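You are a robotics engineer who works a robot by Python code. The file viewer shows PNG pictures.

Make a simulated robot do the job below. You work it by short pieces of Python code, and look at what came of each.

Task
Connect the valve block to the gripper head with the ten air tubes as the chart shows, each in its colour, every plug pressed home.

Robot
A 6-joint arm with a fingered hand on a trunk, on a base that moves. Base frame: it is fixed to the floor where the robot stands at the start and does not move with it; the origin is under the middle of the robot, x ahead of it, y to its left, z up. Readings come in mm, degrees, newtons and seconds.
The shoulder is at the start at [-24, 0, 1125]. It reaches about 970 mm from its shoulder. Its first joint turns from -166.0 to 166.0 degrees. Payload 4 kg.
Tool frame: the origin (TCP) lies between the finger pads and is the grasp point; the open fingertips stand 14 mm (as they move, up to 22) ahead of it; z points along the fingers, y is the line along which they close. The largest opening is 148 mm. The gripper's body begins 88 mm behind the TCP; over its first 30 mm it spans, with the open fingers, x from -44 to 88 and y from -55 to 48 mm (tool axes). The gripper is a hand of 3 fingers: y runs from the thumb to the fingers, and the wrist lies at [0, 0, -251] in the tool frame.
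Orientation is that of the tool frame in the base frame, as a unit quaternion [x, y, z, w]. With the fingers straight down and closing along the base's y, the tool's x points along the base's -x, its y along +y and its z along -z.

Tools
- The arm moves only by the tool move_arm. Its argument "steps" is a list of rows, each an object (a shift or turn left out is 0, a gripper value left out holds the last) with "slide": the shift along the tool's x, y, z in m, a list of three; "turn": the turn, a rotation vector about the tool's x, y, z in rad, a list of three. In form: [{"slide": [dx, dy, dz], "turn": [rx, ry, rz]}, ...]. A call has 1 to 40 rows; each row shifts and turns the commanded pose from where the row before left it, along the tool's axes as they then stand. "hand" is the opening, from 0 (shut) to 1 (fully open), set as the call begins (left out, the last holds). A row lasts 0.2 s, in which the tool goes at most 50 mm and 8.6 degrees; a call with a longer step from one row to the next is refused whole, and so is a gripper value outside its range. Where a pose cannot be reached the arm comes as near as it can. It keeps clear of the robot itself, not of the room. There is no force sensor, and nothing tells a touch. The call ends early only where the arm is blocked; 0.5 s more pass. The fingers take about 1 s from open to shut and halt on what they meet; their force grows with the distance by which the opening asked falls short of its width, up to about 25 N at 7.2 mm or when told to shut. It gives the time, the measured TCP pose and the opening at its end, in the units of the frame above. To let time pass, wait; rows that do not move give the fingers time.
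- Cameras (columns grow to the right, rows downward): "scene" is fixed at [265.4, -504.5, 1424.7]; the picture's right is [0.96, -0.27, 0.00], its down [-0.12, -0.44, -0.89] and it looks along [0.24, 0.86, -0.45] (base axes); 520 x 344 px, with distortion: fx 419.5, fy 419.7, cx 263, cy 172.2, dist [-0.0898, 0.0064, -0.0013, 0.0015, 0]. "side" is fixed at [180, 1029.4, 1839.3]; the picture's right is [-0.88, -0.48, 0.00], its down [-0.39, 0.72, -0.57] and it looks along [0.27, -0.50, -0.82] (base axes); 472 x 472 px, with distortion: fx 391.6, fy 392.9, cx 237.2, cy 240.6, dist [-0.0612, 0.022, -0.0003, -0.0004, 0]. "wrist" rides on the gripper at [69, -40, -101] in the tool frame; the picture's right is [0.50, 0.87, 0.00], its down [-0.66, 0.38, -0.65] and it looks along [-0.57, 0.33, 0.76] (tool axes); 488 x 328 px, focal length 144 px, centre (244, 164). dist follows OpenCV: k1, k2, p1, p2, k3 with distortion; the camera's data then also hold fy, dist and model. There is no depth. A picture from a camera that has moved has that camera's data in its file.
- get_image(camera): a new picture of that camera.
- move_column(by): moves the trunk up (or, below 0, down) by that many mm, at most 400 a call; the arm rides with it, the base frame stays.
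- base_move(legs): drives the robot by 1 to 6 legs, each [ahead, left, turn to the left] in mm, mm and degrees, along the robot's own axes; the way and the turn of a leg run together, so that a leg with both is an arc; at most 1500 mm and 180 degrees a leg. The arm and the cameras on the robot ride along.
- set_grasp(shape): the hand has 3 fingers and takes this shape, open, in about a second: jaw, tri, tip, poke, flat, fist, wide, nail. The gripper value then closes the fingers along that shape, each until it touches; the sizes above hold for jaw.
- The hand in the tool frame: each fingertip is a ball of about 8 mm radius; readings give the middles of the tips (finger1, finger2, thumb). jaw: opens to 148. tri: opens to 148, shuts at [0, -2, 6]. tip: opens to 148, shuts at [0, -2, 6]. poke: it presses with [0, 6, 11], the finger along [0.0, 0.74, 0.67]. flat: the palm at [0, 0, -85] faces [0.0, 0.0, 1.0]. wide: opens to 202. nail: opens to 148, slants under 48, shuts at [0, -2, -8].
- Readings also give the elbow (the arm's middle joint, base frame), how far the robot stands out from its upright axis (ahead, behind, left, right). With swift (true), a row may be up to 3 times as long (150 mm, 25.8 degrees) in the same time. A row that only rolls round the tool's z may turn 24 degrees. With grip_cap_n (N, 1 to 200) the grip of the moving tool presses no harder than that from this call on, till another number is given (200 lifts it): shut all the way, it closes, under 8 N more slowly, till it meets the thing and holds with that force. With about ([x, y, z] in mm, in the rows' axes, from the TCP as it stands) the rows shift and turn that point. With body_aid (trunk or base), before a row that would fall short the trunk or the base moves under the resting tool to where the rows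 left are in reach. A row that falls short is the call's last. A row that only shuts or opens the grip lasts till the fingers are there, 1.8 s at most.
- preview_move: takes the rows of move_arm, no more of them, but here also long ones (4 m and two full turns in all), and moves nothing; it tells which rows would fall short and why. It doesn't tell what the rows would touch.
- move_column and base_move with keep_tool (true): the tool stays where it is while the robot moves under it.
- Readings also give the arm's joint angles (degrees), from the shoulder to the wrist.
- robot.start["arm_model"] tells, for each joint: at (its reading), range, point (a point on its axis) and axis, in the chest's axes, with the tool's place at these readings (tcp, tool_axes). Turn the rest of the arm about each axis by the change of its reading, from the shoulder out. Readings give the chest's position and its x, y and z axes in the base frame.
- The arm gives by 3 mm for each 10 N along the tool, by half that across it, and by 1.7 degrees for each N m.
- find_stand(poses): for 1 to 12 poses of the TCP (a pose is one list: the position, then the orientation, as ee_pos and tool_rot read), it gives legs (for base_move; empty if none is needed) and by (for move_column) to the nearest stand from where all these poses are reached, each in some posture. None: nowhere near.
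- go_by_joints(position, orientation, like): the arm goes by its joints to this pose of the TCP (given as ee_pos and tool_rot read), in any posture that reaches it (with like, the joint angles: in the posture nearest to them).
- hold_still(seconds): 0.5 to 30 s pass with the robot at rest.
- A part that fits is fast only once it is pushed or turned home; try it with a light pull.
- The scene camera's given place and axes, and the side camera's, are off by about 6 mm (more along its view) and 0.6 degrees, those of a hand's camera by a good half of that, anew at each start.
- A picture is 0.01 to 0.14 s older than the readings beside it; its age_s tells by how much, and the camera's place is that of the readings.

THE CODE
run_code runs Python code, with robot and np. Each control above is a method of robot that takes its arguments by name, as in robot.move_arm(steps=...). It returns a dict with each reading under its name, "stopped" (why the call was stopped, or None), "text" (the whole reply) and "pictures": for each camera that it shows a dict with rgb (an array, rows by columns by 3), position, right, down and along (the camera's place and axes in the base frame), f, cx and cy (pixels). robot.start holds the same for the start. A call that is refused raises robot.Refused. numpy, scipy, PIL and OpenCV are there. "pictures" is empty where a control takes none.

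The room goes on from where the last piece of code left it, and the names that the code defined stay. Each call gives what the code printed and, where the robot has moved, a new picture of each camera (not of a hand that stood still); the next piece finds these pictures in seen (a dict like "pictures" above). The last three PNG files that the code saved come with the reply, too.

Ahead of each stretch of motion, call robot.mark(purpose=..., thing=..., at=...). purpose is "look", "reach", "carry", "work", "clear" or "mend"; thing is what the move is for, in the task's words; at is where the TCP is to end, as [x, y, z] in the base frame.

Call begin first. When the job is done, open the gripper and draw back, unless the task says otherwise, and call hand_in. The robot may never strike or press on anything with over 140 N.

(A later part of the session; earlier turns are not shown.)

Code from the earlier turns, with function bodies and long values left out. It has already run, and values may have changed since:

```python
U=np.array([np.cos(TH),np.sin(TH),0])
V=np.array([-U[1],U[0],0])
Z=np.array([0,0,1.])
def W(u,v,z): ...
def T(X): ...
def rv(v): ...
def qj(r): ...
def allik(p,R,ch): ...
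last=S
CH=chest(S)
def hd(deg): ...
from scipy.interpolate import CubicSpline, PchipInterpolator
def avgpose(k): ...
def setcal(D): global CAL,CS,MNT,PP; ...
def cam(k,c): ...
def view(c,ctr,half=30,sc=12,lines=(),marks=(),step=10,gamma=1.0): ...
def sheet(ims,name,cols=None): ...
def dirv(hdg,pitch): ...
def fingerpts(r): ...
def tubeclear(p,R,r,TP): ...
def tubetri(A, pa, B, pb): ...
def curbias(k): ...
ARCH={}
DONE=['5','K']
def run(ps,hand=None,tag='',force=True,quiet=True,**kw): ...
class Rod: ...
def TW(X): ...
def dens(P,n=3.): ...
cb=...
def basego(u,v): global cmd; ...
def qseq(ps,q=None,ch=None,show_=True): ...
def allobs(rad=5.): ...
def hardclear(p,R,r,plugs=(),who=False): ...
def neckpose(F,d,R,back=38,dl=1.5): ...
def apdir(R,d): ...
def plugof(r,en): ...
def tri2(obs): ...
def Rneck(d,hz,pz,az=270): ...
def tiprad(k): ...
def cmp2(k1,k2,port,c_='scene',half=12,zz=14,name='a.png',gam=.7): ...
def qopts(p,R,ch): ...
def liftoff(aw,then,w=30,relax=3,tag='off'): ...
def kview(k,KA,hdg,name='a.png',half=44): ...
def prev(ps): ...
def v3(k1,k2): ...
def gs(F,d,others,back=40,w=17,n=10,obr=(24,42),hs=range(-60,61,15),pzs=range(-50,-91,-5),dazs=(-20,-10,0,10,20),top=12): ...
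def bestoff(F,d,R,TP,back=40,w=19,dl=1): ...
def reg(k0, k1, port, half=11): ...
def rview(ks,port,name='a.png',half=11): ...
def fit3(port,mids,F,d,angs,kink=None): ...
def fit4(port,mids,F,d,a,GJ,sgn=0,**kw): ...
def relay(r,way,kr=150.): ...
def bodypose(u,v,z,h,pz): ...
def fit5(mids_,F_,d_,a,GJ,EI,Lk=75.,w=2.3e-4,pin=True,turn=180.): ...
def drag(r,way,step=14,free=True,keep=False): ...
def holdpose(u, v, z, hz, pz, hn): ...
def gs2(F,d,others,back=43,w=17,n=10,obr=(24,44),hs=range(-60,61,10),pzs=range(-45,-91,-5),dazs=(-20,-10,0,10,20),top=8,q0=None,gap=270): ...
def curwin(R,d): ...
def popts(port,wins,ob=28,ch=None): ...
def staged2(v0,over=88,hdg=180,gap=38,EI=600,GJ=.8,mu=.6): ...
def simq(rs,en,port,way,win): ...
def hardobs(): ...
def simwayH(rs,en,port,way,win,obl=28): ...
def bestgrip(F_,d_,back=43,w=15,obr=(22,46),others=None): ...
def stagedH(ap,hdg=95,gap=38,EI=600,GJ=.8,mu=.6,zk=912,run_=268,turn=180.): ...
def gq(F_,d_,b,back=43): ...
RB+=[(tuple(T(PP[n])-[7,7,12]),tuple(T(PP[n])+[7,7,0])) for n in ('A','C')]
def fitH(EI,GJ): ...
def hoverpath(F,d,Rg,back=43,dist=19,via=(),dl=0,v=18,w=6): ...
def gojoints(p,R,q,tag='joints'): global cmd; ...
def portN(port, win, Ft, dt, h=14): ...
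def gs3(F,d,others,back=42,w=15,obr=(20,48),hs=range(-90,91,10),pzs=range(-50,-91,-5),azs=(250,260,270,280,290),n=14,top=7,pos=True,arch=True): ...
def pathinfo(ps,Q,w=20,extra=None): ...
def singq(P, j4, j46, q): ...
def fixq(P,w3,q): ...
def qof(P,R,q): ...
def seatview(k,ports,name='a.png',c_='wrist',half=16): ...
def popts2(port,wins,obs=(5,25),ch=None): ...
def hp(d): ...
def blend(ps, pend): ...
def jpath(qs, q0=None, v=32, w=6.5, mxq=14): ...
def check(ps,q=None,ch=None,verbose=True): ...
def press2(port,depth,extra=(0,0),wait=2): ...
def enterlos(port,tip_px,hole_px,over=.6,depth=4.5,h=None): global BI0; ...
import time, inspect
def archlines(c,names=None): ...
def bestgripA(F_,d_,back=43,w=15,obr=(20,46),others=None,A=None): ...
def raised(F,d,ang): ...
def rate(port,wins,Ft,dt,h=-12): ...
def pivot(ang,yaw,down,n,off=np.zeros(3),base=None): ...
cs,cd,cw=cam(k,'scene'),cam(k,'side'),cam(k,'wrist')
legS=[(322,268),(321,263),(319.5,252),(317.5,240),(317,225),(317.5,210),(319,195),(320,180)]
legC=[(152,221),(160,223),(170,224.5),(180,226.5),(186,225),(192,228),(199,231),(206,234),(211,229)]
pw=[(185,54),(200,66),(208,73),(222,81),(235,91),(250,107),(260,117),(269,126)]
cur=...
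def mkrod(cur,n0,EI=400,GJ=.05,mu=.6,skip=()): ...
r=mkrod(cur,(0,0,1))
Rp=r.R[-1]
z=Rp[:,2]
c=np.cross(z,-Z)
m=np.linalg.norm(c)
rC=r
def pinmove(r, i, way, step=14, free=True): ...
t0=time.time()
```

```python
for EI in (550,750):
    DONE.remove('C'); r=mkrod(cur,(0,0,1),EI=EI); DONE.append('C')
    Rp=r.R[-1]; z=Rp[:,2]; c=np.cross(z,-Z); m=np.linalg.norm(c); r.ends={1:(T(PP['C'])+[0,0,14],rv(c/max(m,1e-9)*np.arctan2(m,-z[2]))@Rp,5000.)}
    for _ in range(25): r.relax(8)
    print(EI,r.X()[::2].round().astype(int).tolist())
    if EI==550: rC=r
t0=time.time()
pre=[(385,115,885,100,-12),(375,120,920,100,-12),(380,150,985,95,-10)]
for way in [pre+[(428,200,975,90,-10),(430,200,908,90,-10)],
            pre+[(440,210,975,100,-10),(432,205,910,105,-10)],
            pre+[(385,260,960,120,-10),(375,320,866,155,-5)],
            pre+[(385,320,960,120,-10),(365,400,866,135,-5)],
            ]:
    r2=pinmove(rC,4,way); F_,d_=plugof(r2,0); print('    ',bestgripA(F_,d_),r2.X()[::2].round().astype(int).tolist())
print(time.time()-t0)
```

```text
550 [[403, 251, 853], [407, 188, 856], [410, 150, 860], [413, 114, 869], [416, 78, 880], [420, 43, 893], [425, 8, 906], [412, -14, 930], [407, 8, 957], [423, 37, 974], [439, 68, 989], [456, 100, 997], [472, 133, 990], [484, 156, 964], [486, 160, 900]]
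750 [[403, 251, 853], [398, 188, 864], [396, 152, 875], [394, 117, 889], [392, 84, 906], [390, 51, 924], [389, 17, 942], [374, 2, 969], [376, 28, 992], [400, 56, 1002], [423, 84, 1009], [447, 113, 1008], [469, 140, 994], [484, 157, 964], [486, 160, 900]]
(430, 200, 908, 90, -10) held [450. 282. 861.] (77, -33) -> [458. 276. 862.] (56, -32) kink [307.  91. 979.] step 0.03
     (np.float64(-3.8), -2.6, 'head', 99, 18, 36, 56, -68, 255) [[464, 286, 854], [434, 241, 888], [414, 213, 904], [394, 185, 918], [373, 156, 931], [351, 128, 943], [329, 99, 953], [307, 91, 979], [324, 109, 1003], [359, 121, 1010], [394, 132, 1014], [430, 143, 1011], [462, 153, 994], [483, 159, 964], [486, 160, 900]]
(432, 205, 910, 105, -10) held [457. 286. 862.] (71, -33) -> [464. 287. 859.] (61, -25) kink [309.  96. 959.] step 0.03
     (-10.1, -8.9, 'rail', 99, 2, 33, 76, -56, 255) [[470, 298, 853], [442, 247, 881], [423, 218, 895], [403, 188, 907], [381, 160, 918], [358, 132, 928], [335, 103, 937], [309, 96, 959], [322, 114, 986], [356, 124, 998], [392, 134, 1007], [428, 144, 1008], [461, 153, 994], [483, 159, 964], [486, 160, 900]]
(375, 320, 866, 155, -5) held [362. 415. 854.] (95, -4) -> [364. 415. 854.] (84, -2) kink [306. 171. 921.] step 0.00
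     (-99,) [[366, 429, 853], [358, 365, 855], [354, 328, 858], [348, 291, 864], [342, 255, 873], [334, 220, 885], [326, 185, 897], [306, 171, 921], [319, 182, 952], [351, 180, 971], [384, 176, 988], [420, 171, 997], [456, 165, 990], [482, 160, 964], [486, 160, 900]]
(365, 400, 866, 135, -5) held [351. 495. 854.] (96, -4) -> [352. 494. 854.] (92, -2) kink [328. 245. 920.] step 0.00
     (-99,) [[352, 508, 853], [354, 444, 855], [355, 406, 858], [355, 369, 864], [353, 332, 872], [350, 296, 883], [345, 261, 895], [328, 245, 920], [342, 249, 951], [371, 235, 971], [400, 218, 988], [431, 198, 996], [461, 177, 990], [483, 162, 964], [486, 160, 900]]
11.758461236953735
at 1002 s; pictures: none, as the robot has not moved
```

```python
def pinmove(r,i,way,step=12,free=True,kp=.5,verbose=False):
    r=r.copy(); X=r.X(); c0=(X[i]+X[i+1])/2; e=X[i]-X[i+1]; L=np.linalg.norm(e); h0,p0=hp(TW(e/L))
    P=np.array([list(c0)+[h0,p0]]+[list(w) for w in way],float); t=np.r_[0,np.cumsum(np.linalg.norm(np.diff(P,axis=0),axis=1))]; Q=PchipInterpolator(t,P)(np.linspace(0,t[-1],int(t[-1]/step)+2)); tr=[]
    for q in list(Q)+[Q[-1]]*3:
        e=T(dirv(q[3],q[4]))*L/2
        def pinf(X,G_,K):
            G_[i]+=kp*(X[i]-q[:3]-e); G_[i+1]+=kp*(X[i+1]-q[:3]+e); K[i]+=kp*np.eye(3); K[i+1]+=kp*np.eye(3)
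        r.relax(9,extra=pinf); tr.append((q[:3].round().astype(int).tolist(),r.X()[0].round().astype(int).tolist()))
    if verbose: print(tr[::2])
    Fh,dh=plugof(r,0)
    if free:
        for _ in range(26): r.relax(8)
    F_,d_=plugof(r,0); print(way[-1],'held',T(Fh).round(),hp(dh),'->',T(F_).round(),hp(d_),'kink',r.X()[14].round(),'step %.2f'%r.step); return r
DONE.remove('C'); r=mkrod(cur,(0,0,1),EI=650); DONE.append('C')
Rp=r.R[-1]; z=Rp[:,2]; c=np.cross(z,-Z); m=np.linalg.norm(c); r.ends={1:(T(PP['C'])+[0,0,14],rv(c/max(m,1e-9)*np.arctan2(m,-z[2]))@Rp,5000.)}
for _ in range(25): r.relax(8)
rC=r; print(r.X()[7:9].round())
t0=time.time()
pre=[(392,72,922,97,-28),(385,85,970,100,-25),(385,150,995,95,-14),(405,240,995,88,-12)]
for way in [pre+[(455,252,992,73,-12),(450,220,960,72,-8),(440,192,925,70,-5)],
            pre+[(455,262,992,73,-12),(450,230,960,72,-8),(440,205,925,70,-5)],
            ]:
    r2=pinmove(rC,7,way,verbose=True); F_,d_=plugof(r2,0); print('    ',bestgripA(F_,d_),r2.X()[::2].round().astype(int).tolist())
print(time.time()-t0)
```

```text
[[404.  97. 881.]
 [405.  79. 889.]]
[([405, 88, 885], [403, 251, 853]), ([397, 76, 905], [400, 234, 853]), ([391, 72, 926], [396, 222, 853]), ([387, 77, 952], [390, 212, 853]), ([385, 86, 971], [383, 204, 854]), ([385, 102, 983], [381, 205, 854]), ([385, 127, 992], [375, 226, 862]), ([385, 152, 995], [380, 260, 872]), ([387, 177, 995], [386, 287, 872]), ([391, 205, 995], [395, 315, 873]), ([398, 228, 995], [406, 338, 873]), ([407, 241, 995], [421, 350, 873]), ([433, 248, 994], [462, 354, 872]), ([455, 252, 992], [497, 353, 870]), ([454, 241, 981], [498, 343, 860]), ([450, 221, 961], [498, 337, 854]), ([446, 206, 943], [498, 335, 854]), ([440, 192, 925], [497, 330, 854]), ([440, 192, 925], [497, 330, 854])]
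(440, 192, 925, 70, -5) held [493. 319. 862.] (68, -34) -> [521. 294. 861.] (34, -33) kink [309. 218. 999.] step 0.03
     (np.float64(-0.4), 1.1, 'head', 99, 14, 37, 349, -52, 285) [[530, 300, 853], [485, 271, 888], [458, 255, 909], [428, 241, 927], [396, 229, 943], [364, 219, 959], [330, 209, 973], [309, 218, 999], [335, 223, 1021], [369, 209, 1026], [404, 195, 1026], [438, 181, 1017], [467, 168, 996], [484, 161, 964], [486, 160, 900]]
[([405, 88, 885], [403, 251, 853]), ([397, 76, 905], [400, 234, 853]), ([391, 72, 927], [396, 222, 853]), ([387, 77, 952], [390, 212, 853]), ([385, 86, 971], [383, 204, 854]), ([385, 103, 983], [381, 205, 854]), ([385, 128, 992], [375, 228, 863]), ([385, 152, 995], [380, 260, 872]), ([387, 177, 995], [386, 286, 872]), ([392, 203, 995], [395, 313, 873]), ([398, 227, 995], [407, 336, 873]), ([407, 242, 995], [422, 351, 873]), ([432, 255, 994], [461, 360, 872]), ([454, 262, 992], [496, 363, 870]), ([454, 253, 983], [498, 354, 862]), ([450, 232, 962], [498, 346, 854]), ([446, 218, 944], [498, 346, 854]), ([440, 205, 925], [498, 344, 854]), ([440, 205, 925], [498, 344, 853])]
(440, 205, 925, 70, -5) held [493. 333. 860.] (68, -30) -> [488. 332. 854.] (44, -3) kink [299. 174. 941.] step 0.01
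     (np.float64(-13.3), -11.5, 'head', 99, -12, 45, 44, -48, 270) [[498, 342, 853], [452, 297, 857], [425, 271, 862], [399, 246, 872], [373, 222, 885], [348, 198, 900], [323, 174, 915], [299, 174, 941], [317, 187, 967], [351, 182, 983], [386, 176, 997], [423, 170, 1002], [458, 164, 992], [482, 160, 964], [486, 160, 900]]
9.29075837135315
at 1002 s; pictures: none, as the robot has not moved
```

```python
t0=time.time()
pre=[(392,72,922,97,-28),(385,85,970,100,-25),(385,150,995,100,-14)]
RE={}
for nm,way in dict(a=[(375,280,960,135,-8),(378,340,875,150,-3)],b=[(375,280,960,135,-8),(385,300,875,170,-3)],c=[(365,300,960,125,-8),(362,380,875,135,-3)],d=[(375,280,960,140,-8),(400,340,870,185,-3)]).items():
    r2=pinmove(rC,7,pre+way,step=16); RE[nm]=r2; F_,d_=plugof(r2,0); print('    ',bestgripA(F_,d_),r2.X()[::2].round().astype(int).tolist())
print(time.time()-t0)
```

```text
(378, 340, 875, 150, -3) held [285. 403. 776.] (146, -54) -> [324. 340. 655.] (110, -85) kink [347. 304. 921.] step 0.07
     (9.0, 17.2, 'table', 99, 199, 36, 50, -52, 270) [[323, 341, 641], [325, 336, 705], [327, 332, 743], [328, 327, 780], [331, 321, 817], [334, 310, 853], [338, 296, 888], [347, 304, 921], [378, 296, 935], [396, 269, 954], [416, 243, 972], [439, 215, 985], [463, 187, 985], [482, 164, 963], [486, 160, 900]]
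(385, 300, 875, 170, -3) held [277. 317. 772.] (171, -55) -> [329. 276. 608.] (102, -87) kink [335. 263. 877.] step 0.04
     (9.0, 42.2, 'table', 99, 215, 33, 42, -56, 270) [[329, 277, 594], [329, 274, 658], [330, 272, 696], [330, 269, 734], [331, 265, 771], [331, 259, 808], [331, 250, 845], [335, 263, 877], [364, 262, 897], [382, 243, 924], [402, 225, 950], [426, 205, 972], [455, 183, 980], [481, 163, 963], [486, 160, 900]]
(362, 380, 875, 135, -3) held [287. 462. 775.] (132, -54) -> [318. 440. 737.] (112, -71) kink [359. 316. 970.] step 0.05
     (-3.7, -2.5, 'table', 99, 210, 36, 52, -48, 255) [[316, 444, 724], [324, 425, 784], [329, 412, 819], [335, 395, 852], [343, 374, 882], [350, 349, 910], [354, 322, 935], [359, 316, 970], [389, 308, 984], [410, 278, 992], [430, 247, 999], [450, 215, 1001], [470, 185, 991], [484, 163, 964], [486, 160, 900]]
(400, 340, 870, 185, -3) held [268. 334. 798.] (183, -40) -> [329. 289. 615.] (103, -87) kink [340. 277. 884.] step 0.21
     (9.0, 36.8, 'table', 99, 211, 33, 43, -56, 270) [[329, 290, 601], [329, 287, 665], [330, 285, 703], [330, 282, 740], [331, 278, 778], [332, 273, 815], [332, 265, 852], [340, 277, 884], [370, 272, 901], [387, 251, 927], [406, 231, 953], [429, 209, 973], [457, 185, 980], [481, 164, 963], [486, 160, 900]]
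21.63012981414795
at 1002 s; pictures: none, as the robot has not moved
```

```python
def gripsearch(F_,d_,back=43,w=15,obr=(20,44),others=None,needik=True,n=1,ch=None):
    A=np.vstack(list(ARCH.values()))[::2]
    F_=F_.copy(); F_[2]=max(F_[2],856.9) if T(F_)[0]>335 else F_[2]
    h_,p_=hp(d_); res=[]
    for dh_ in range(-75,76,15):
        for pz in range(-40,-91,-5):
          for az in (255,270,285):
            R=Rneck(d_,h_+dh_,pz,az); ob=np.degrees(np.arccos(d_@R[:,2]))
            if obr[0]<=ob<=obr[1]:
                p,_=neckpose(F_,d_,R,back=back,dl=.5); c=hardclear(p,R,8+w/2,DONE,True)
                if c[0]<-3: continue
                t=99 if others is None else round(float(tubeclear(p,R,8+w/2,others)),1)
                H=np.array([p-R[:,2]*z for z in (100,150,200,250)]); a=min(float(tubeclear(p,R,8+w/2,A)),float((np.linalg.norm(H[:,None]-A[None],axis=2).min(1)-[45,40,44,55]).min()))
                wr=np.linalg.norm(T(H[3])-SH)
                sc=min(c[0],t,a+8,10)-abs(az-270)*.08-max(0,ob-34)*.2-max(0,295-wr)*.03
                res.append((round(float(sc),1),c[0],c[1],t,round(a),round(ob),(h_+dh_)%360,pz,az,round(wr)))
    res.sort(reverse=True); return res[:n]
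SH=np.array([155,11,1125.])
def laid(Fp,hd_,prop,kink,EI=600,mu=.7):
    Fp=np.array([*Fp,858.]); a=T(dirv(hd_,-18)); prop=np.array(prop,float); kink=np.array(kink,float); C=T(PP['C'])
    e=(prop-kink); e[2]=0; e/=np.linalg.norm(e); nn=np.array([e[1],-e[0],0])
    cur=[Fp+14*a,Fp-31*a,prop,(prop+kink)/2-nn*8+[0,0,-5],kink+e*18-nn*16-[0,0,14],kink,kink+e*18+nn*16+[0,0,14],(kink+C)/2+[0,0,80],C+[-12,0,68],C+[0,0,31],C-[0,0,14]]
    DONE.remove('C'); r=mkrod(cur,nn,EI=EI,mu=mu); DONE.append('C')
    Rp=r.R[-1]; z=Rp[:,2]; c=np.cross(z,-Z); m=np.linalg.norm(c); eC=(C+[0,0,14],rv(c/max(m,1e-9)*np.arctan2(m,-z[2]))@Rp,5000.)
    r.ends={1:eC,0:(Fp-14*a,r.R[0].copy(),300.)}
    for _ in range(16): r.relax(8)
    kh=r.X()[14].round(); r.ends={1:eC}
    for _ in range(18): r.relax(8)
    F_,d_=plugof(r,0); print(Fp[:2],hd_,'held kink',kh,'->',T(F_).round(),hp(d_),'kink',r.X()[14].round(),gripsearch(F_,d_)); return r
t0=time.time()
for a in [((470,325),62,(428,240,890),(330,110,930)),((450,325),72,(424,240,890),(350,100,930)),((480,305),48,(428,240,890),(310,130,930)),
          ((545,330),48,(470,252,910),(340,140,940)),((575,320),35,(485,252,910),(345,165,950)),((600,320),30,(495,254,910),(370,180,950)),((520,350),60,(468,252,910),(370,125,940))]:
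    laid(*a)
print(time.time()-t0)
```

```text
[470. 325.] 62 held kink [297. 145. 948.] -> [469. 324. 857.] (54, -15) kink [296. 153. 959.] [(-5.6, -2.5, 'table', 99, 34, 36, 24, -40, 285, 247)]
[450. 325.] 72 held kink [300. 124. 944.] -> [447. 326. 854.] (58, -3) kink [300. 125. 936.] []
[480. 305.] 48 held kink [292. 148. 964.] -> [480. 306. 856.] (44, -15) kink [293. 152. 966.] []
[545. 330.] 48 held kink [313. 233. 937.] -> [542. 333. 854.] (27, -3) kink [313. 235. 935.] []
[575. 320.] 35 held kink [328. 266. 938.] -> [573. 323. 854.] (17, -3) kink [331. 266. 935.] []
[600. 320.] 30 held kink [350. 293. 939.] -> [598. 323. 854.] (12, -3) kink [352. 291. 935.] []
[520. 350.] 60 held kink [307. 217. 934.] -> [516. 352. 854.] (37, -3) kink [307. 217. 935.] []
15.138224124908447
at 1002 s; pictures: none, as the robot has not moved
```

```python
t0=time.time()
for pu in (414,426):
  for hd_ in (60,75,90):
    for L in (70,85,100):
        pit=-np.degrees(np.arctan2(889-853,L))-4; tip=np.array([pu,243,0])+T(hd(hd_))*L; tip[2]=853; d_=dirv(hd_,pit); F_=TW(tip)-14*d_
        print(pu,hd_,L,T(F_).round(),round(pit),gripsearch(F_,d_))
for pit in (-10,-14,-18):
    d_=dirv(92,pit); print(pit,gripsearch(W(365,200,857),d_))
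print(time.time()-t0)
```

```text
414 60 70 [443. 293. 860.] -31 [(4.6, 6.7, 'rail', 99, 14, 38, 90, -65, 255, 305)]
414 60 85 [450. 306. 859.] -27 [(2.0, 5.8, 'rail', 99, 50, 39, 15, -40, 285, 243)]
414 60 100 [458. 319. 859.] -24 [(4.4, 8.3, 'table', 99, 39, 44, 15, -50, 285, 268)]
414 75 70 [429. 299. 860.] -31 [(6.4, 10.0, 'head', 99, 50, 37, 30, -40, 270, 197)]
414 75 85 [433. 313. 859.] -27 [(5.7, 9.3, 'table', 99, 49, 39, 30, -40, 270, 210)]
414 75 100 [437. 327. 859.] -24 [(4.2, 7.5, 'table', 99, 37, 35, 45, -50, 285, 230)]
414 90 70 [414. 301. 860.] -31 [(6.5, 9.4, 'head', 99, 39, 26, 60, -40, 270, 197)]
414 90 85 [414. 316. 859.] -27 [(6.4, 9.8, 'head', 99, 39, 32, 60, -50, 285, 221)]
414 90 100 [414. 330. 859.] -24 [(5.8, 9.6, 'table', 99, 43, 42, 60, -60, 285, 260)]
426 60 70 [455. 293. 860.] -31 [(-4.5, -0.8, 'rail', 99, 41, 37, 15, -40, 285, 234)]
426 60 85 [462. 306. 859.] -27 [(-4.6, -2.1, 'head', 99, 35, 39, 15, -40, 270, 247)]
426 60 100 [470. 319. 859.] -24 [(2.1, 4.5, 'head', 99, 34, 41, 15, -40, 270, 261)]
426 75 70 [441. 299. 860.] -31 [(-2.3, 2.1, 'head', 99, 39, 37, 30, -45, 285, 211)]
426 75 85 [445. 313. 859.] -27 [(0.4, 4.8, 'head', 99, 30, 43, 30, -55, 285, 248)]
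426 75 100 [449. 327. 859.] -24 [(4.4, 7.5, 'table', 99, 29, 35, 45, -50, 285, 239)]
426 90 70 [426. 301. 860.] -31 [(0.4, 5.1, 'rail', 99, 42, 37, 45, -45, 285, 200)]
426 90 85 [426. 316. 859.] -27 [(5.3, 10.5, 'head', 99, 37, 43, 45, -55, 285, 236)]
426 90 100 [426. 330. 859.] -24 [(6.1, 9.6, 'table', 99, 35, 42, 60, -60, 285, 269)]
-10 [(-1.5, 0.5, 'table', 99, 25, 35, 92, -45, 270, 234)]
-14 [(1.6, 3.5, 'table', 99, 26, 31, 92, -45, 270, 233)]
-18 [(4.7, 6.8, 'table', 99, 32, 32, 92, -50, 270, 225)]
5.512270927429199
at 1002 s; pictures: none, as the robot has not moved
```

```python
t0=time.time()
pre=[(392,72,922,97,-28),(385,85,970,100,-25),(385,150,1000,90,-14)]
for way in [[(405,215,998,72,-14),(403,200,955,70,-12),(398,178,912,68,-14)],
            [(412,215,998,68,-14),(410,200,955,66,-12),(403,180,912,64,-14)],
            [(415,215,998,75,-14),(412,200,955,74,-12),(408,176,912,72,-14)]]:
    r=rC.copy(); r.mu=.75
    r2=pinmove(r,7,pre+way,step=14); F_,d_=plugof(r2,0); print('    ',gripsearch(F_,d_),r2.X()[:8].round().astype(int).tolist())
print(time.time()-t0)
```

```text
(398, 178, 912, 68, -14) held [449. 313. 858.] (71, -20) -> [450. 311. 858.] (64, -20) kink [302. 121. 967.] step 0.02
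     [(-1.5, 3.3, 'table', 99, 46, 43, 19, -40, 285, 237)] [[456, 322, 853], [437, 284, 868], [429, 268, 875], [421, 253, 882], [412, 238, 889], [403, 223, 896], [393, 208, 903], [383, 194, 910]]
(403, 180, 912, 64, -14) held [463. 311. 858.] (67, -20) -> [464. 309. 858.] (60, -20) kink [301. 131. 966.] step 0.02
     [(-5.7, -1.3, 'rail', 99, 37, 43, 15, -40, 285, 250)] [[470, 320, 853], [449, 283, 868], [440, 268, 875], [430, 253, 882], [420, 239, 889], [410, 225, 896], [399, 211, 903], [387, 198, 910]]
(408, 176, 912, 72, -14) held [452. 313. 858.] (73, -20) -> [453. 311. 858.] (64, -20) kink [302. 123. 966.] step 0.02
     [(-2.4, 2.4, 'head', 99, 43, 43, 19, -40, 285, 238)] [[459, 322, 853], [440, 284, 868], [432, 268, 875], [424, 253, 882], [415, 238, 889], [405, 223, 896], [395, 209, 903], [385, 195, 910]]
9.8860502243042
at 1002 s; pictures: none, as the robot has not moved
```

```python
t0=time.time()
DONE.remove('C'); r=mkrod(cur,(0,0,1),EI=720,mu=.75); DONE.append('C')
Rp=r.R[-1]; z=Rp[:,2]; c=np.cross(z,-Z); m=np.linalg.norm(c); r.ends={1:(T(PP['C'])+[0,0,14],rv(c/max(m,1e-9)*np.arctan2(m,-z[2]))@Rp,5000.)}
for _ in range(25): r.relax(8)
rC=r; F_,d_=plugof(r,0); print(T(F_).round(),hp(d_),r.X()[14].round())
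def tipto(r,way,step=14):
    r=r.copy(); Q=dens(np.array([r.X()[0]]+[list(w) for w in way],float),step)
    for q in list(Q)+[Q[-1]]*5:
        def pinf(X,G_,K):
            G_[0]+=.05*(X[0]-q); K[0]+=.05*np.eye(3)
        r.relax(7,extra=pinf)
    for _ in range(14): r.relax(8)
    F_,d_=plugof(r,0); X=r.X(); print(way[-1],'->',T(F_).round(),hp(d_),'kink',X[14].round(),gripsearch(F_,d_,others=TW(dens(X[13:],5)))); return r
r=tipto(rC,[(365,245,853)])
r1=r
for v_ in (210,170,130,90):
    r=tipto(r,[(365,v_,853)])
r=r1
for v_ in (280,320):
    r=tipto(r,[(375,v_,853)])
print(time.time()-t0)
```

```text
[402. 237. 854.] (87, -7) [380.  -2. 961.]
(365, 245, 853) -> [377. 233. 854.] (96, -6) kink [390.  -7. 959.] [(-5.5, -2.8, 'table', -4.6, 27, 34, 96, -40, 270, 266)]
(365, 210, 853) -> [372. 207. 854.] (107, -7) kink [431. -25. 960.] [(-14.1, -1.6, 'head', -12.0, 5, 43, 107, -50, 270, 286)]
(365, 170, 853) -> [372. 168. 855.] (120, -11) kink [486. -35. 977.] []
(365, 130, 853) -> [373. 129. 857.] (135, -20) kink [ 527.  -30. 1002.] [(1.3, 3.4, 'table', 53.3, -1, 38, 105, -50, 285, 303)]
(365, 90, 853) -> [375.  91. 859.] (151, -25) kink [ 545.  -22. 1024.] [(-2.5, -0.8, 'head', 66.4, 17, 42, 106, -50, 270, 319)]
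(375, 280, 853) -> [375. 261. 854.] (89, -5) kink [355.  21. 955.] [(-6.0, -3.0, 'table', 6.5, 45, 40, 89, -45, 270, 233)]
(375, 320, 853) -> [373. 303. 854.] (82, -4) kink [321.  67. 952.] []
10.778620958328247
at 1002 s; pictures: none, as the robot has not moved
```

```python
t0=time.time()
pre=[(392,72,930,97,-28),(385,85,970,100,-25),(385,150,1000,100,-14),(385,290,985,140,-10),(385,345,940,178,-10)]
rP=pinmove(rC,7,pre,step=16,free=False); print(rP.X()[::2].round().astype(int).tolist())
for way in [[(408,345,878,182,-16)],[(420,345,882,182,-18)],[(430,345,885,182,-18)],[(420,380,882,175,-18)]]:
    r2=pinmove(rP,7,way,step=14); F_,d_=plugof(r2,0); print('    ',gripsearch(F_,d_),r2.X()[::2].round().astype(int).tolist())
print(time.time()-t0)
```

```text
(385, 345, 940, 178, -10) held [280. 346. 832.] (180, -56) -> [280. 346. 832.] (180, -56) kink [491. 359. 985.] step 0.43
[[272, 346, 820], [308, 346, 874], [331, 346, 903], [360, 345, 928], [394, 345, 943], [427, 346, 960], [457, 351, 983], [491, 359, 985], [507, 328, 984], [501, 293, 997], [496, 257, 1007], [491, 220, 1007], [488, 185, 994], [486, 163, 964], [486, 160, 900]]
(408, 345, 878, 182, -16) held [280. 342. 796.] (181, -42) -> [325. 359. 767.] (116, -77) kink [ 352.  300. 1026.] step 0.13
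     [] [[324, 362, 753], [330, 349, 815], [334, 340, 852], [338, 329, 888], [341, 317, 923], [343, 304, 959], [341, 292, 994], [352, 300, 1026], [386, 293, 1028], [408, 263, 1027], [431, 233, 1024], [453, 204, 1015], [472, 178, 995], [484, 162, 964], [486, 160, 900]]
(420, 345, 882, 182, -18) held [283. 342. 814.] (181, -34) -> [325. 356. 786.] (124, -74) kink [ 357.  297. 1044.] step 0.16
     [] [[323, 360, 772], [332, 345, 834], [338, 335, 870], [343, 324, 906], [346, 312, 941], [347, 300, 977], [346, 288, 1013], [357, 297, 1044], [391, 290, 1044], [413, 260, 1039], [435, 230, 1032], [456, 201, 1019], [474, 177, 997], [484, 162, 964], [486, 160, 900]]
(430, 345, 885, 182, -18) held [291. 343. 819.] (181, -31) -> [324. 355. 786.] (129, -75) kink [ 362.  302. 1045.] step 0.18
     [] [[322, 358, 772], [332, 345, 834], [339, 336, 870], [345, 325, 906], [349, 314, 942], [350, 303, 978], [349, 293, 1014], [362, 302, 1045], [396, 293, 1044], [417, 262, 1039], [437, 232, 1032], [457, 202, 1019], [474, 177, 997], [484, 162, 964], [486, 160, 900]]
(420, 380, 882, 175, -18) held [287. 353. 814.] (195, -34) -> [323. 385. 787.] (122, -70) kink [ 365.  307. 1039.] step 0.18
     [] [[321, 389, 774], [332, 371, 835], [339, 358, 870], [345, 344, 904], [350, 329, 938], [352, 314, 973], [352, 300, 1008], [365, 307, 1039], [398, 297, 1039], [418, 266, 1035], [438, 234, 1029], [458, 204, 1018], [474, 178, 996], [484, 162, 964], [486, 160, 900]]
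10.13637399673462
at 1002 s; pictures: none, as the robot has not moved
```

```python
t0=time.time()
pre=[(392,72,930,97,-28),(390,60,965,102,-25)]
rP=pinmove(rC,7,pre,step=14,free=False)
for way in [[(430,25,960,118,-14),(452,15,935,122,-14)],
            [(430,25,960,122,-14),(465,20,938,132,-14)],
            [(430,10,960,120,-14),(455,-5,935,124,-14)],
            [(435,35,960,125,-14),(470,35,938,138,-14)]]:
    r2=pinmove(rP,7,way,step=14); F_,d_=plugof(r2,0); X=r2.X(); print('    ',gripsearch(F_,d_,others=TW(dens(X[12:],5)),n=2),X[::2].round().astype(int).tolist())
print(time.time()-t0)
```

```text
(390, 60, 965, 102, -25) held [379. 174. 863.] (92, -45) -> [379. 174. 863.] (92, -45) kink [ 415.  -17. 1043.] step 0.04
(452, 15, 935, 122, -14) held [378. 127. 860.] (123, -31) -> [378. 128. 857.] (132, -20) kink [ 526.  -31. 1005.] step 0.00
     [(0.7, 2.2, 'table', 58.7, 19, 36, 102, -45, 285, 309), (-0.6, 1.5, 'head', 54.8, 6, 39, 102, -50, 285, 299)] [[369, 138, 852], [409, 94, 874], [433, 69, 891], [456, 46, 910], [479, 25, 931], [502, 5, 953], [525, -16, 974], [526, -31, 1005], [509, -7, 1024], [504, 31, 1023], [499, 68, 1022], [494, 104, 1014], [489, 136, 995], [486, 157, 964], [486, 160, 900]]
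(465, 20, 938, 132, -14) held [377. 119. 861.] (131, -33) -> [375. 120. 857.] (134, -19) kink [ 527.  -31. 1009.] step 0.21
     [(0.3, 1.9, 'table', 59.8, 21, 36, 104, -45, 285, 316), (-0.1, 2.1, 'head', 56.2, 7, 39, 104, -50, 285, 304)] [[366, 130, 852], [408, 86, 874], [432, 63, 890], [456, 41, 910], [480, 21, 932], [503, 2, 954], [526, -17, 977], [527, -31, 1009], [510, -6, 1026], [505, 31, 1025], [499, 68, 1023], [494, 104, 1014], [489, 136, 995], [486, 157, 964], [486, 160, 900]]
(455, -5, 935, 124, -14) held [376. 103. 860.] (125, -31) -> [374. 106. 857.] (135, -20) kink [ 528.  -31. 1018.] step 0.01
     [(0.6, 2.7, 'head', 60.3, 17, 39, 105, -50, 285, 310), (-0.1, 1.4, 'rail', 59.8, 31, 35, 105, -45, 285, 322)] [[365, 115, 852], [408, 73, 874], [432, 50, 891], [457, 30, 912], [480, 12, 935], [504, -4, 960], [528, -20, 984], [528, -31, 1018], [510, -5, 1032], [505, 32, 1029], [499, 69, 1025], [494, 105, 1015], [489, 137, 995], [486, 157, 964], [486, 160, 900]]
(470, 35, 938, 138, -14) held [377. 130. 861.] (133, -33) -> [376. 130. 857.] (133, -20) kink [ 527.  -31. 1003.] step 0.00
     [(0.6, 2.1, 'rail', 57.6, 15, 36, 103, -45, 285, 311), (0.2, 2.3, 'head', 53.8, 2, 39, 103, -50, 285, 300)] [[367, 140, 853], [409, 96, 875], [432, 72, 891], [456, 49, 910], [479, 27, 930], [502, 7, 952], [526, -14, 972], [527, -31, 1003], [510, -7, 1022], [505, 31, 1023], [499, 68, 1022], [494, 104, 1014], [489, 137, 995], [486, 157, 964], [486, 160, 900]]
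9.044703483581543
at 1002 s; pictures: none, as the robot has not moved
```

```python
PINB=[((406,205,872),(450,213,886)),((406,235,872),(450,243,886)),((436,200,866),(450,248,892)),((406,-21,872),(450,-13,886)),((406,-51,872),(450,-43,886)),((436,-56,866),(450,-8,892)),((418,151,870),(450,169,888)),((418,87,870),(450,105,888)),((418,28,875),(450,36,883))]
def pinclear(p,R,r):
    H=fingerpts(r); X=T(p+H[:,:3]@R.T)
    return min((np.linalg.norm(np.maximum(0,np.maximum(np.array(lo)-X,X-np.array(hi))),axis=1)-H[:,3]).min() for lo,hi in PINB)
def ringsearch(G,dl,others,w=15,obr=(24,44),n=6,azs=(260,270,280,20,30,40,140,150,160)):
    A=np.vstack(list(ARCH.values()))[::2]; h_,p_=hp(dl); res=[]
    for dh_ in range(-50,51,10):
        for pz in range(-40,-86,-5):
          for az in azs:
            R=Rneck(dl,h_+dh_,pz,az); ob=np.degrees(np.arccos(dl@R[:,2]))
            if obr[0]<=ob<=obr[1]:
                p=G-6*R[:,2]; c=hardclear(p,R,8+w/2,DONE,True)
                if c[0]<-1: continue
                pc=pinclear(p,R,8+w/2); H=np.array([p-R[:,2]*z for z in (100,150,200,250)])
                cl=lambda O:min(float(tubeclear(p,R,8+w/2,O)),float((np.linalg.norm(H[:,None]-O[None],axis=2).min(1)-[45,40,44,55]).min()))
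                a,t=cl(A),cl(others); wv=T(H[3])-SH; back=max(0,np.sqrt(max(0,305**2-wv[1]**2-wv[2]**2))-wv[0])
                sc=min(c[0],pc,t,a+5,10)-abs((az-270+60)%120-60)*.08-max(0,ob-34)*.2-back*.01
                res.append((round(float(sc),1),c[0],c[1],round(pc),round(t),round(a),'ob',round(ob),(h_+dh_)%360,pz,az,'back',round(back)))
    res.sort(reverse=True)
    for x in res[:n]: print('  ',x)
CUR=dens(cur,3); up=TW(CUR[np.argmin(CUR[:,1])-8:])
for v_ in (130,140,180):
    i=np.argmin(np.abs(CUR[:70,1]-v_)); G=TW(CUR[i]); dl=TW(CUR[i-3]-CUR[i+3]); dl/=np.linalg.norm(dl); print(CUR[i].round(),hp(dl)); ringsearch(G,dl,up)
for v_ in (180,165):
    i=np.argmin(np.abs(CUR[:70,1]-v_)); G=TW(CUR[i]-[35,0,0]); dl=dirv(95,-15); print('shifted',T(G).round()); ringsearch(G,dl,up)
```

```text
[410. 131. 888.] (87, -24)
   (7.3, 10.8, 'head', 9, 17, 39, 'ob', 30, 57, -40, 270, 'back', 145)
   (7.3, 10.8, 'head', 9, 17, 39, 'ob', 30, 57, -40, 30, 'back', 145)
   (7.2, 12.5, 'head', 10, 33, 42, 'ob', 38, 47, -45, 270, 'back', 168)
   (7.2, 12.5, 'head', 10, 33, 42, 'ob', 38, 47, -45, 30, 'back', 168)
   (7.2, 9.4, 'head', 11, 17, 38, 'ob', 30, 57, -40, 260, 'back', 145)
   (7.2, 9.4, 'head', 11, 17, 38, 'ob', 30, 57, -40, 20, 'back', 145)
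[411. 139. 884.] (85, -21)
   (5.4, 9.2, 'head', 7, 25, 39, 'ob', 32, 55, -40, 270, 'back', 150)
   (5.4, 9.2, 'head', 7, 25, 39, 'ob', 32, 55, -40, 30, 'back', 150)
   (4.4, 13.3, 'head', 7, 39, 47, 'ob', 39, 45, -40, 270, 'back', 178)
   (4.4, 13.3, 'head', 7, 39, 47, 'ob', 39, 45, -40, 30, 'back', 178)
   (4.4, 7.3, 'head', 6, 28, 36, 'ob', 34, 55, -45, 270, 'back', 146)
   (4.4, 7.3, 'head', 6, 28, 36, 'ob', 34, 55, -45, 30, 'back', 146)
[410. 179. 871.] (99, -16)
   (-7.9, 0.8, 'table', -4, 41, 63, 'ob', 42, 59, -40, 280, 'back', 138)
   (-7.9, 0.8, 'table', -4, 41, 63, 'ob', 42, 59, -40, 40, 'back', 138)
   (-7.9, 0.8, 'table', -4, 29, 48, 'ob', 42, 59, -40, 160, 'back', 138)
   (-8.1, -0.0, 'table', -6, 16, 53, 'ob', 35, 69, -40, 280, 'back', 106)
   (-8.1, -0.0, 'table', -6, 16, 53, 'ob', 35, 69, -40, 40, 'back', 106)
   (-9.2, 1.6, 'table', -5, 37, 61, 'ob', 44, 59, -45, 280, 'back', 134)
shifted [375. 179. 871.]
   (1.1, 5.9, 'table', 3, 3, 44, 'ob', 35, 95, -50, 140, 'back', 65)
   (1.1, 5.9, 'table', 3, 3, 44, 'ob', 35, 95, -50, 20, 'back', 65)
   (1.1, 3.2, 'table', 3, 37, 70, 'ob', 34, 75, -45, 20, 'back', 123)
   (1.1, 3.2, 'table', 3, 32, 69, 'ob', 34, 75, -45, 260, 'back', 123)
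   (1.1, 3.2, 'table', 3, 28, 70, 'ob', 34, 75, -45, 140, 'back', 123)
   (1.0, 2.3, 'table', 3, 37, 70, 'ob', 34, 75, -45, 270, 'back', 123)
shifted [377. 164. 875.]
   (5.9, 8.8, 'table', 9, 38, 63, 'ob', 39, 75, -50, 20, 'back', 121)
   (5.9, 8.8, 'table', 9, 22, 60, 'ob', 39, 75, -50, 260, 'back', 121)
   (5.9, 8.8, 'table', 9, 13, 63, 'ob', 39, 75, -50, 140, 'back', 121)
   (5.6, 10.0, 'table', 9, 41, 63, 'ob', 43, 75, -55, 20, 'back', 119)
   (5.6, 10.0, 'table', 9, 22, 59, 'ob', 43, 75, -55, 260, 'back', 119)
   (5.6, 10.0, 'table', 9, 12, 63, 'ob', 43, 75, -55, 140, 'back', 119)
at 1002 s; pictures: none, as the robot has not moved
```

```python
print(CH)
import copy
def chshift(du,dv=0):
    c=copy.deepcopy(CH); 
    return (c[0]+U*du+V*dv,)+tuple(c[1:])
for du in (-100,-140,-170):
    ch=chshift(du)
    for G,dl,a in [(W(410,131,888),dirv(87,-24),(57,-42,270)),(W(410,131,888),dirv(87,-24),(62,-48,270)),(W(377,164,875),dirv(95,-15),(75,-48,270))]:
        R=Rneck(dl,*a); p=G-6*R[:,2]; print(du,a,round(np.degrees(np.arccos(dl@R[:,2]))),hardclear(p,R,15.5,DONE,True),round(pinclear(p,R,15.5),1),round(tubeclear(p,R,15.5,up)),[q.round().astype(int).tolist() for q in allik(p,R,ch)])
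```

```text
(array([  34.9,  131.5, 1129.1]), array([[ 0.86, -0.49,  0.12],
       [ 0.48,  0.87,  0.06],
       [-0.13,  0.  ,  0.99]]))
-100 (57, -42, 270) 31 (9.9, 'head', 'f0.6') 10.6 20 [[24, 30, 141, 97, 51, -59], [24, 30, 141, -83, -51, 121]]
-100 (62, -48, 270) 31 (5.4, 'head', 'f0.7') 9.5 12 [[21, 27, 138, 88, 44, -36], [21, 27, 138, -92, -44, 144]]
-100 (75, -48, 270) 37 (6.9, 'table', 'f1.0') 6.3 37 [[18, 29, 138, 82, 45, -25], [18, 29, 138, -98, -45, 155]]
-140 (57, -42, 270) 31 (9.9, 'head', 'f0.6') 10.6 20 [[21, 31, 134, 95, 50, -53], [21, 31, 134, -85, -50, 127]]
-140 (62, -48, 270) 31 (5.4, 'head', 'f0.7') 9.5 12 [[19, 29, 131, 85, 44, -29], [19, 29, 131, -95, -44, 151]]
-140 (75, -48, 270) 37 (6.9, 'table', 'f1.0') 6.3 37 [[16, 30, 131, 78, 45, -18], [16, 30, 131, -102, -45, 162]]
-170 (57, -42, 270) 31 (9.9, 'head', 'f0.6') 10.6 20 [[19, 32, 129, 93, 49, -48], [19, 32, 129, -87, -49, 132]]
-170 (62, -48, 270) 31 (5.4, 'head', 'f0.7') 9.5 12 [[17, 30, 126, 83, 44, -24], [17, 30, 126, -97, -44, 156]]
-170 (75, -48, 270) 37 (6.9, 'table', 'f1.0') 6.3 37 [[14, 32, 126, 76, 46, -13], [15, 32, 126, -104, -46, 167]]
at 1002 s; pictures: none, as the robot has not moved
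```

```python
G=W(410,131,888); dl=dirv(87,-24); Rg=Rneck(dl,58,-43,270); gp=G-6*Rg[:,2]; ad=apdir(Rg,dl); print(T(ad).round(2))
robot.mark(purpose='reach',thing='free end of the blue air tube (1-C)',at=gp.round().tolist())
k=basego(65,11); BI=curbias(k); print(T(avgpose(k)[0]).round(),T(BI),qj(last).round())
q0=qj(last); qe=qof(gp+ad*32,Rg,np.array([22,28,140,95,50,-55.])); qm=qof(gp+ad*80+V*25-U*10,Rneck(dl,62,-52,270),qe); print(qe.round(),qm.round())
ps,Q=jpath([qm,qe],v=28,w=6.5); ps=blend(ps,(gp+ad*32-BI,Rg)); pathinfo(ps,Q,w=18,extra=TW(CUR)); prev(ps); print(Q[::3].round())
```

```text
[-0.49 -0.28  0.82]
t=1003.4 stop: None TCP(uvz) [ 322.97   88.58 1025.  ] err(uvz) [-77.86 -87.83  -4.84] rot [-0.07  0.12 -0.47] w 25.8 [[18.1, 10.5, 5.8], [-17.2, 11.1, 6.1], [0.2, -21.6, 6.0]] q [-28.  -4. 135. -20.  51. 122.]
base [61.98  6.04] 28.8 [346.0, 278.0, 363.0, 260.0] [3.7, 12.8, 1129.4]
[ 323.   88. 1026.] [ 8.43  0.65 -4.26] [-28.  -4. 135. -20.  51. 122.]
[ 10.  22. 150. 111.  48. -59.] [  3.   6. 152.  95.  35. -20.]
rows 16 hard [150, 143, 137, 133, 130, 127, 122, 115, 109, 104, 95, 88, 72, 58, 44, 32]
tubes [83, 90, 101, 112, 122, 128, 125, 117, 105, 88, 70, 51, 35, 28, 21, 10]
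tcp [[308, 97, 1015], [280, 118, 999], [263, 145, 987], [268, 168, 980], [296, 171, 975], [332, 153, 967], [364, 124, 954], [383, 120, 930]]
preview: would fall short: row 8, 9, 10, 11, 12, 13, 14, 15, 16 (row 8: joint 3 at its end (1 is at the shoulder); short by 12.0 mm and 6.0 degrees; the last pose is in reach with the trunk moved by -100.0 mm; with body_aid the robot looks for a place from which the rows are in reach) | fingertips at the last pose, as now bent (base frame): [[303.0, 306.0, 922.0], [285.0, 285.0, 899.0], [266.0, 308.0, 922.0]
[[-27.  -4. 136. -14.  50. 117.]
 [-21.  -4. 141.   9.  44.  95.]
 [-13.  -2. 147.  42.  38.  59.]
 [ -3.   2. 151.  75.  35.  15.]
 [  4.   7. 152.  98.  35. -26.]
 [ 10.  22. 150. 111.  48. -59.]]
at 1003 s; pictures: scene, wrist, side
```

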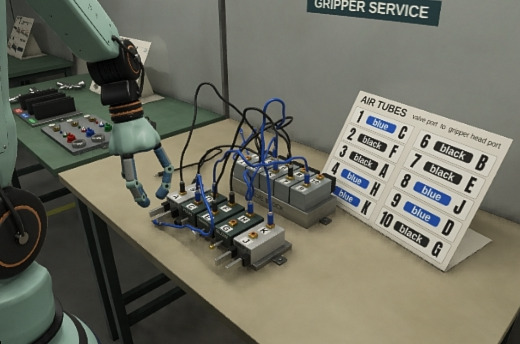

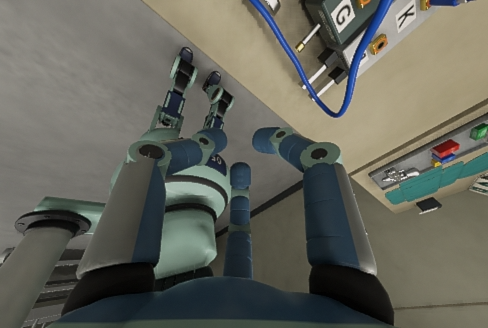

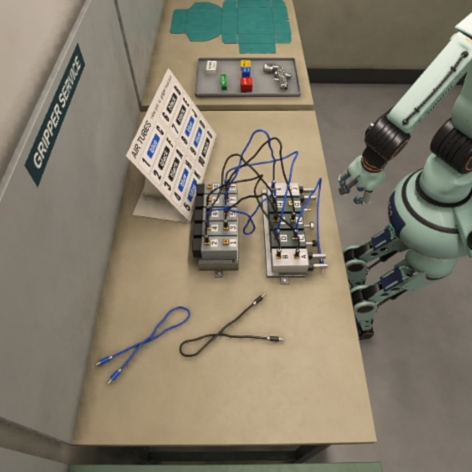

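```python
for du,dv in [(0,120),(4,156),(0,190)]:
    ch=chshift(du,dv); print(du,dv,[[q.round().astype(int).tolist() for q in allik(p_,Rg,ch)][:1] for p_ in (gp,gp+ad*32,gp+ad*70)])
    for ob in (10,25):
        dt_=np.array([.05,-np.sin(np.radians(ob)),np.cos(np.radians(ob))]); dt_/=np.linalg.norm(dt_); Ft_=np.array([0,0,5.])+60*dt_
        for win in (210,240,270):
            p_,R_=portN('1',win,Ft_,dt_,h=16); print('    ',ob,win,[q.round().astype(int).tolist() for q in allik(p_,R_,ch)][:1])
```

```text
0 120 [[[29, 30, 140, 89, 51, -55]], [[32, 24, 142, 84, 51, -52]], [[37, 18, 144, 77, 53, -47]]]
     10 210 [[-8, 55, 30, -3, 98, 152]]
     10 240 [[-10, 51, 38, -8, 92, 124]]
     10 270 [[-11, 45, 49, -11, 82, 97]]
     25 210 []
     25 240 []
     25 270 [[-16, 47, 49, -26, 85, 104]]
4 156 [[[35, 31, 137, 82, 52, -53]], [[38, 26, 139, 77, 53, -50]], [[42, 20, 141, 70, 56, -45]]]
     10 210 [[-5, 52, 36, -3, 95, 149]]
     10 240 [[-7, 48, 44, -8, 89, 122]]
     10 270 [[-8, 43, 54, -11, 80, 94]]
     25 210 []
     25 240 [[-11, 64, 15, -22, 110, 120]]
     25 270 [[-13, 44, 55, -27, 81, 102]]
0 190 [[[39, 32, 133, 76, 53, -50]], [[42, 27, 134, 71, 55, -47]], [[46, 22, 136, 66, 58, -43]]]
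     10 210 [[-2, 52, 34, -3, 95, 146]]
     10 240 [[-4, 48, 43, -8, 89, 119]]
     10 270 [[-5, 43, 53, -11, 79, 91]]
     25 210 []
     25 240 [[-8, 61, 20, -22, 106, 118]]
     25 270 [[-10, 43, 56, -27, 79, 100]]
at 1003 s; pictures: none, as the robot has not moved
```

```python
robot.mark(purpose='mend',thing='free end of the blue air tube (1-C)',at=gp.round().tolist())
k=basego(82,166); BI=curbias(k); print(T(avgpose(k)[0]).round(),T(BI),qj(last).round())
SH=T(CH[0])+[25,0,0]; print(SH)
q0=qj(last); qe=qof(gp+ad*32,Rg,np.array([38,26,140,77,53,-50.])); qm=qof(gp+ad*80+V*25-U*10,Rneck(dl,62,-52,270),qe); print(qe.round(),qm.round())
ps,Q=jpath([qm,qe],v=28,w=6.5); ps=blend(ps,(gp+ad*32-BI,Rg)); pathinfo(ps,Q,w=18,extra=TW(CUR)); prev(ps); print(Q[::3].round())
```

```text
t=1005.5 stop: None TCP(uvz) [ 343.09  249.29 1025.2 ] err(uvz) [ 28.36 161.75  -4.67] rot [-0.01 -0.01  0.65] w 25.8 [[18.1, 10.5, 5.8], [-17.2, 11.1, 6.1], [0.2, -21.6, 6.0]] q [-28.  -4. 135. -20.  51. 122.]
base [ 84.58 166.86] 29.6 [347.0, 278.0, 363.0, 260.0] [-56.2, 159.6, 1130.2]
[ 343.  249. 1026.] [ 8.43  0.65 -4.26] [-28.  -4. 135. -20.  51. 122.]
[  54.1   166.69 1130.2 ]
[ 41.  25. 141.  76.  53. -52.] [ 38.  11. 146.  64.  48. -21.]
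rows 17 hard [136, 139, 134, 128, 124, 120, 115, 111, 107, 105, 100, 93, 85, 75, 61, 45, 32]
tubes [113, 119, 110, 106, 105, 107, 111, 109, 98, 85, 71, 58, 47, 38, 31, 22, 10]
tcp [[331, 234, 1018], [305, 209, 1001], [285, 194, 988], [285, 185, 980], [304, 172, 975], [329, 153, 969], [352, 135, 961], [372, 123, 945], [392, 118, 918]]
preview: every row is in reach | fingertips at the last pose, as now bent (base frame): [[303.0, 306.0, 922.0], [284.0, 286.0, 899.0], [266.0, 308.0, 922.0]]
[[-24.  -4. 136. -16.  51. 117.]
 [ -7.  -3. 140.   1.  50.  92.]
 [ 13.  -1. 144.  22.  49.  59.]
 [ 29.   4. 145.  44.  48.  21.]
 [ 37.   9. 146.  61.  48. -14.]
 [ 40.  21. 142.  74.  52. -44.]]
at 1005 s; pictures: scene, wrist, side
```

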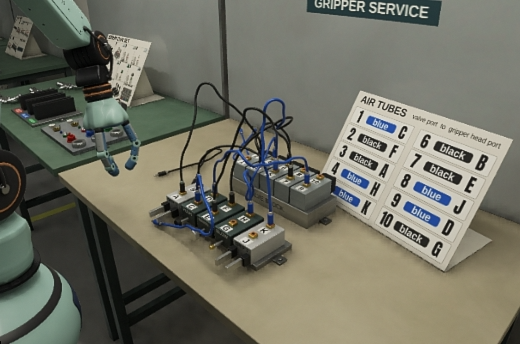

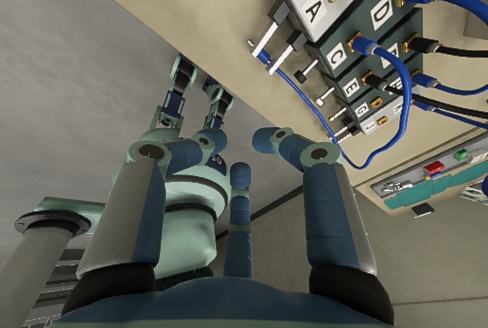

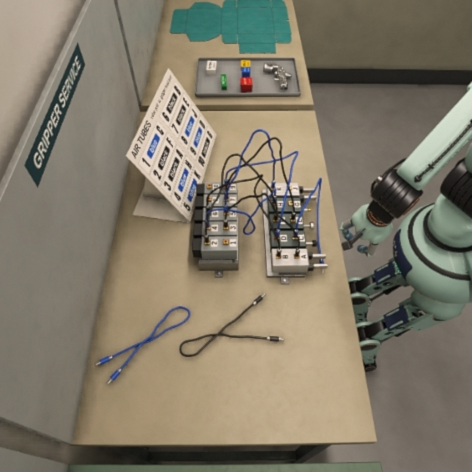

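```python
kb=k
robot.mark(purpose='reach',thing='free end of the blue air tube (1-C)',at=gp.round().tolist())
k=run(ps,hand=17/148,tag='hoverleg'); print(last['grip_width'])
cs,cd,cw=cam(k,'scene'),cam(k,'side'),cam(k,'wrist'); cb=cam(kb,'wrist')
L=TW(CUR[:75])
def gm(c): return [c.proj(L),(c.proj(np.array([G-U*5,G+U*5])),(0,255,0))]
sheet([view(cw,cw.proj(G),45,10,gm(cw),step=5,gamma=.8),view(cb,cb.proj(G),45,10,gm(cb),step=5,gamma=.8),view(cs,cs.proj(G),30,15,gm(cs),step=5,gamma=.8),view(cd,cd.proj(G),30,15,gm(cd),step=5,gamma=.8)],'a.png',2)
```

```text
Traceback (most recent call last):
  File "code749", line 3, in <module>
    k=run(ps,hand=17/148,tag='hoverleg'); print(last['grip_width'])
  File "code184", line 3, in run
    k=_run0(ps,hand=hand,tag=tag,force=force,quiet=quiet,**kw); shot(k); return k
  File "code113", line 6, in run
    if not ok or md>32 or (not force and cl[0]<0): raise RuntimeError('path not ok %s %s %s %s'%(ok,md,cl,q.round()))
                                                   ^^^^^^^^^^^^^^^^^^^^^^^^^^^^^^^^^^^^^^^^^^^^^^^^^^^^^^^^^^^^^^^^^^
RuntimeError: path not ok False 12.707571288414734 (np.float64(34.01674272796895), 'jaws:fing') [ 42.  24. 142.  75.  54. -52.]
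at 1005 s; pictures: none, as the robot has not moved
```

```python
qm=qof(gp+ad*75+V*5+U*14,Rneck(dl,62,-54,270),qe); qa=(q0+qm)/2; qa[2]=138; qa[1]+=1; print(qm.round())
ps,Q=jpath([qa,qm,qe],v=28,w=6.5); ps=blend(ps,(gp+ad*32-BI,Rg)); pathinfo(ps,Q,w=18,extra=TW(CUR)); print(qseq(ps,show_=False)[:,2].round())
k=run(ps,hand=17/148,tag='hoverleg'); print(last['grip_width'])
cs,cd,cw=cam(k,'scene'),cam(k,'side'),cam(k,'wrist'); cb=cam(kb,'wrist')
L=TW(CUR[:75])
def gm(c): return [c.proj(L),(c.proj(np.array([G-U*5,G+U*5])),(0,255,0))]
sheet([view(cw,cw.proj(G),45,10,gm(cw),step=5,gamma=.8),view(cb,cb.proj(G),45,10,gm(cb),step=5,gamma=.8),view(cs,cs.proj(G),30,15,gm(cs),step=5,gamma=.8),view(cd,cd.proj(G),30,15,gm(cd),step=5,gamma=.8)],'a.png',2)
```

```text
[ 37.  13. 140.  62.  47. -14.]
rows 17 hard [133, 130, 126, 118, 110, 103, 97, 94, 90, 83, 74, 66, 57, 48, 41, 35, 32]
tubes [109, 110, 113, 109, 102, 95, 89, 84, 79, 61, 42, 24, 12, 8, 10, 12, 10]
tcp [[333, 241, 1015], [315, 229, 996], [304, 221, 979], [309, 215, 967], [333, 192, 962], [361, 152, 960], [383, 114, 955], [391, 107, 937], [392, 118, 918]]
[136. 137. 137. 138. 138. 139. 139. 140. 140. 140. 141. 141. 141. 141. 142. 142. 142.]
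t=1009.4 stop: None TCP(uvz) [392.12 120.06 919.8 ] err(uvz) [ 8.63  2.4  -2.93] rot [-0.16 -0.18  0.11] w 16.5 [[14.2, 8.0, 5.8], [-14.2, 8.2, 5.6], [0.7, -17.4, 6.1]] q [ 41.  25. 141.  76.  53. -52.]
16.5
at 1009 s; pictures: scene, wrist, side, a.png
```

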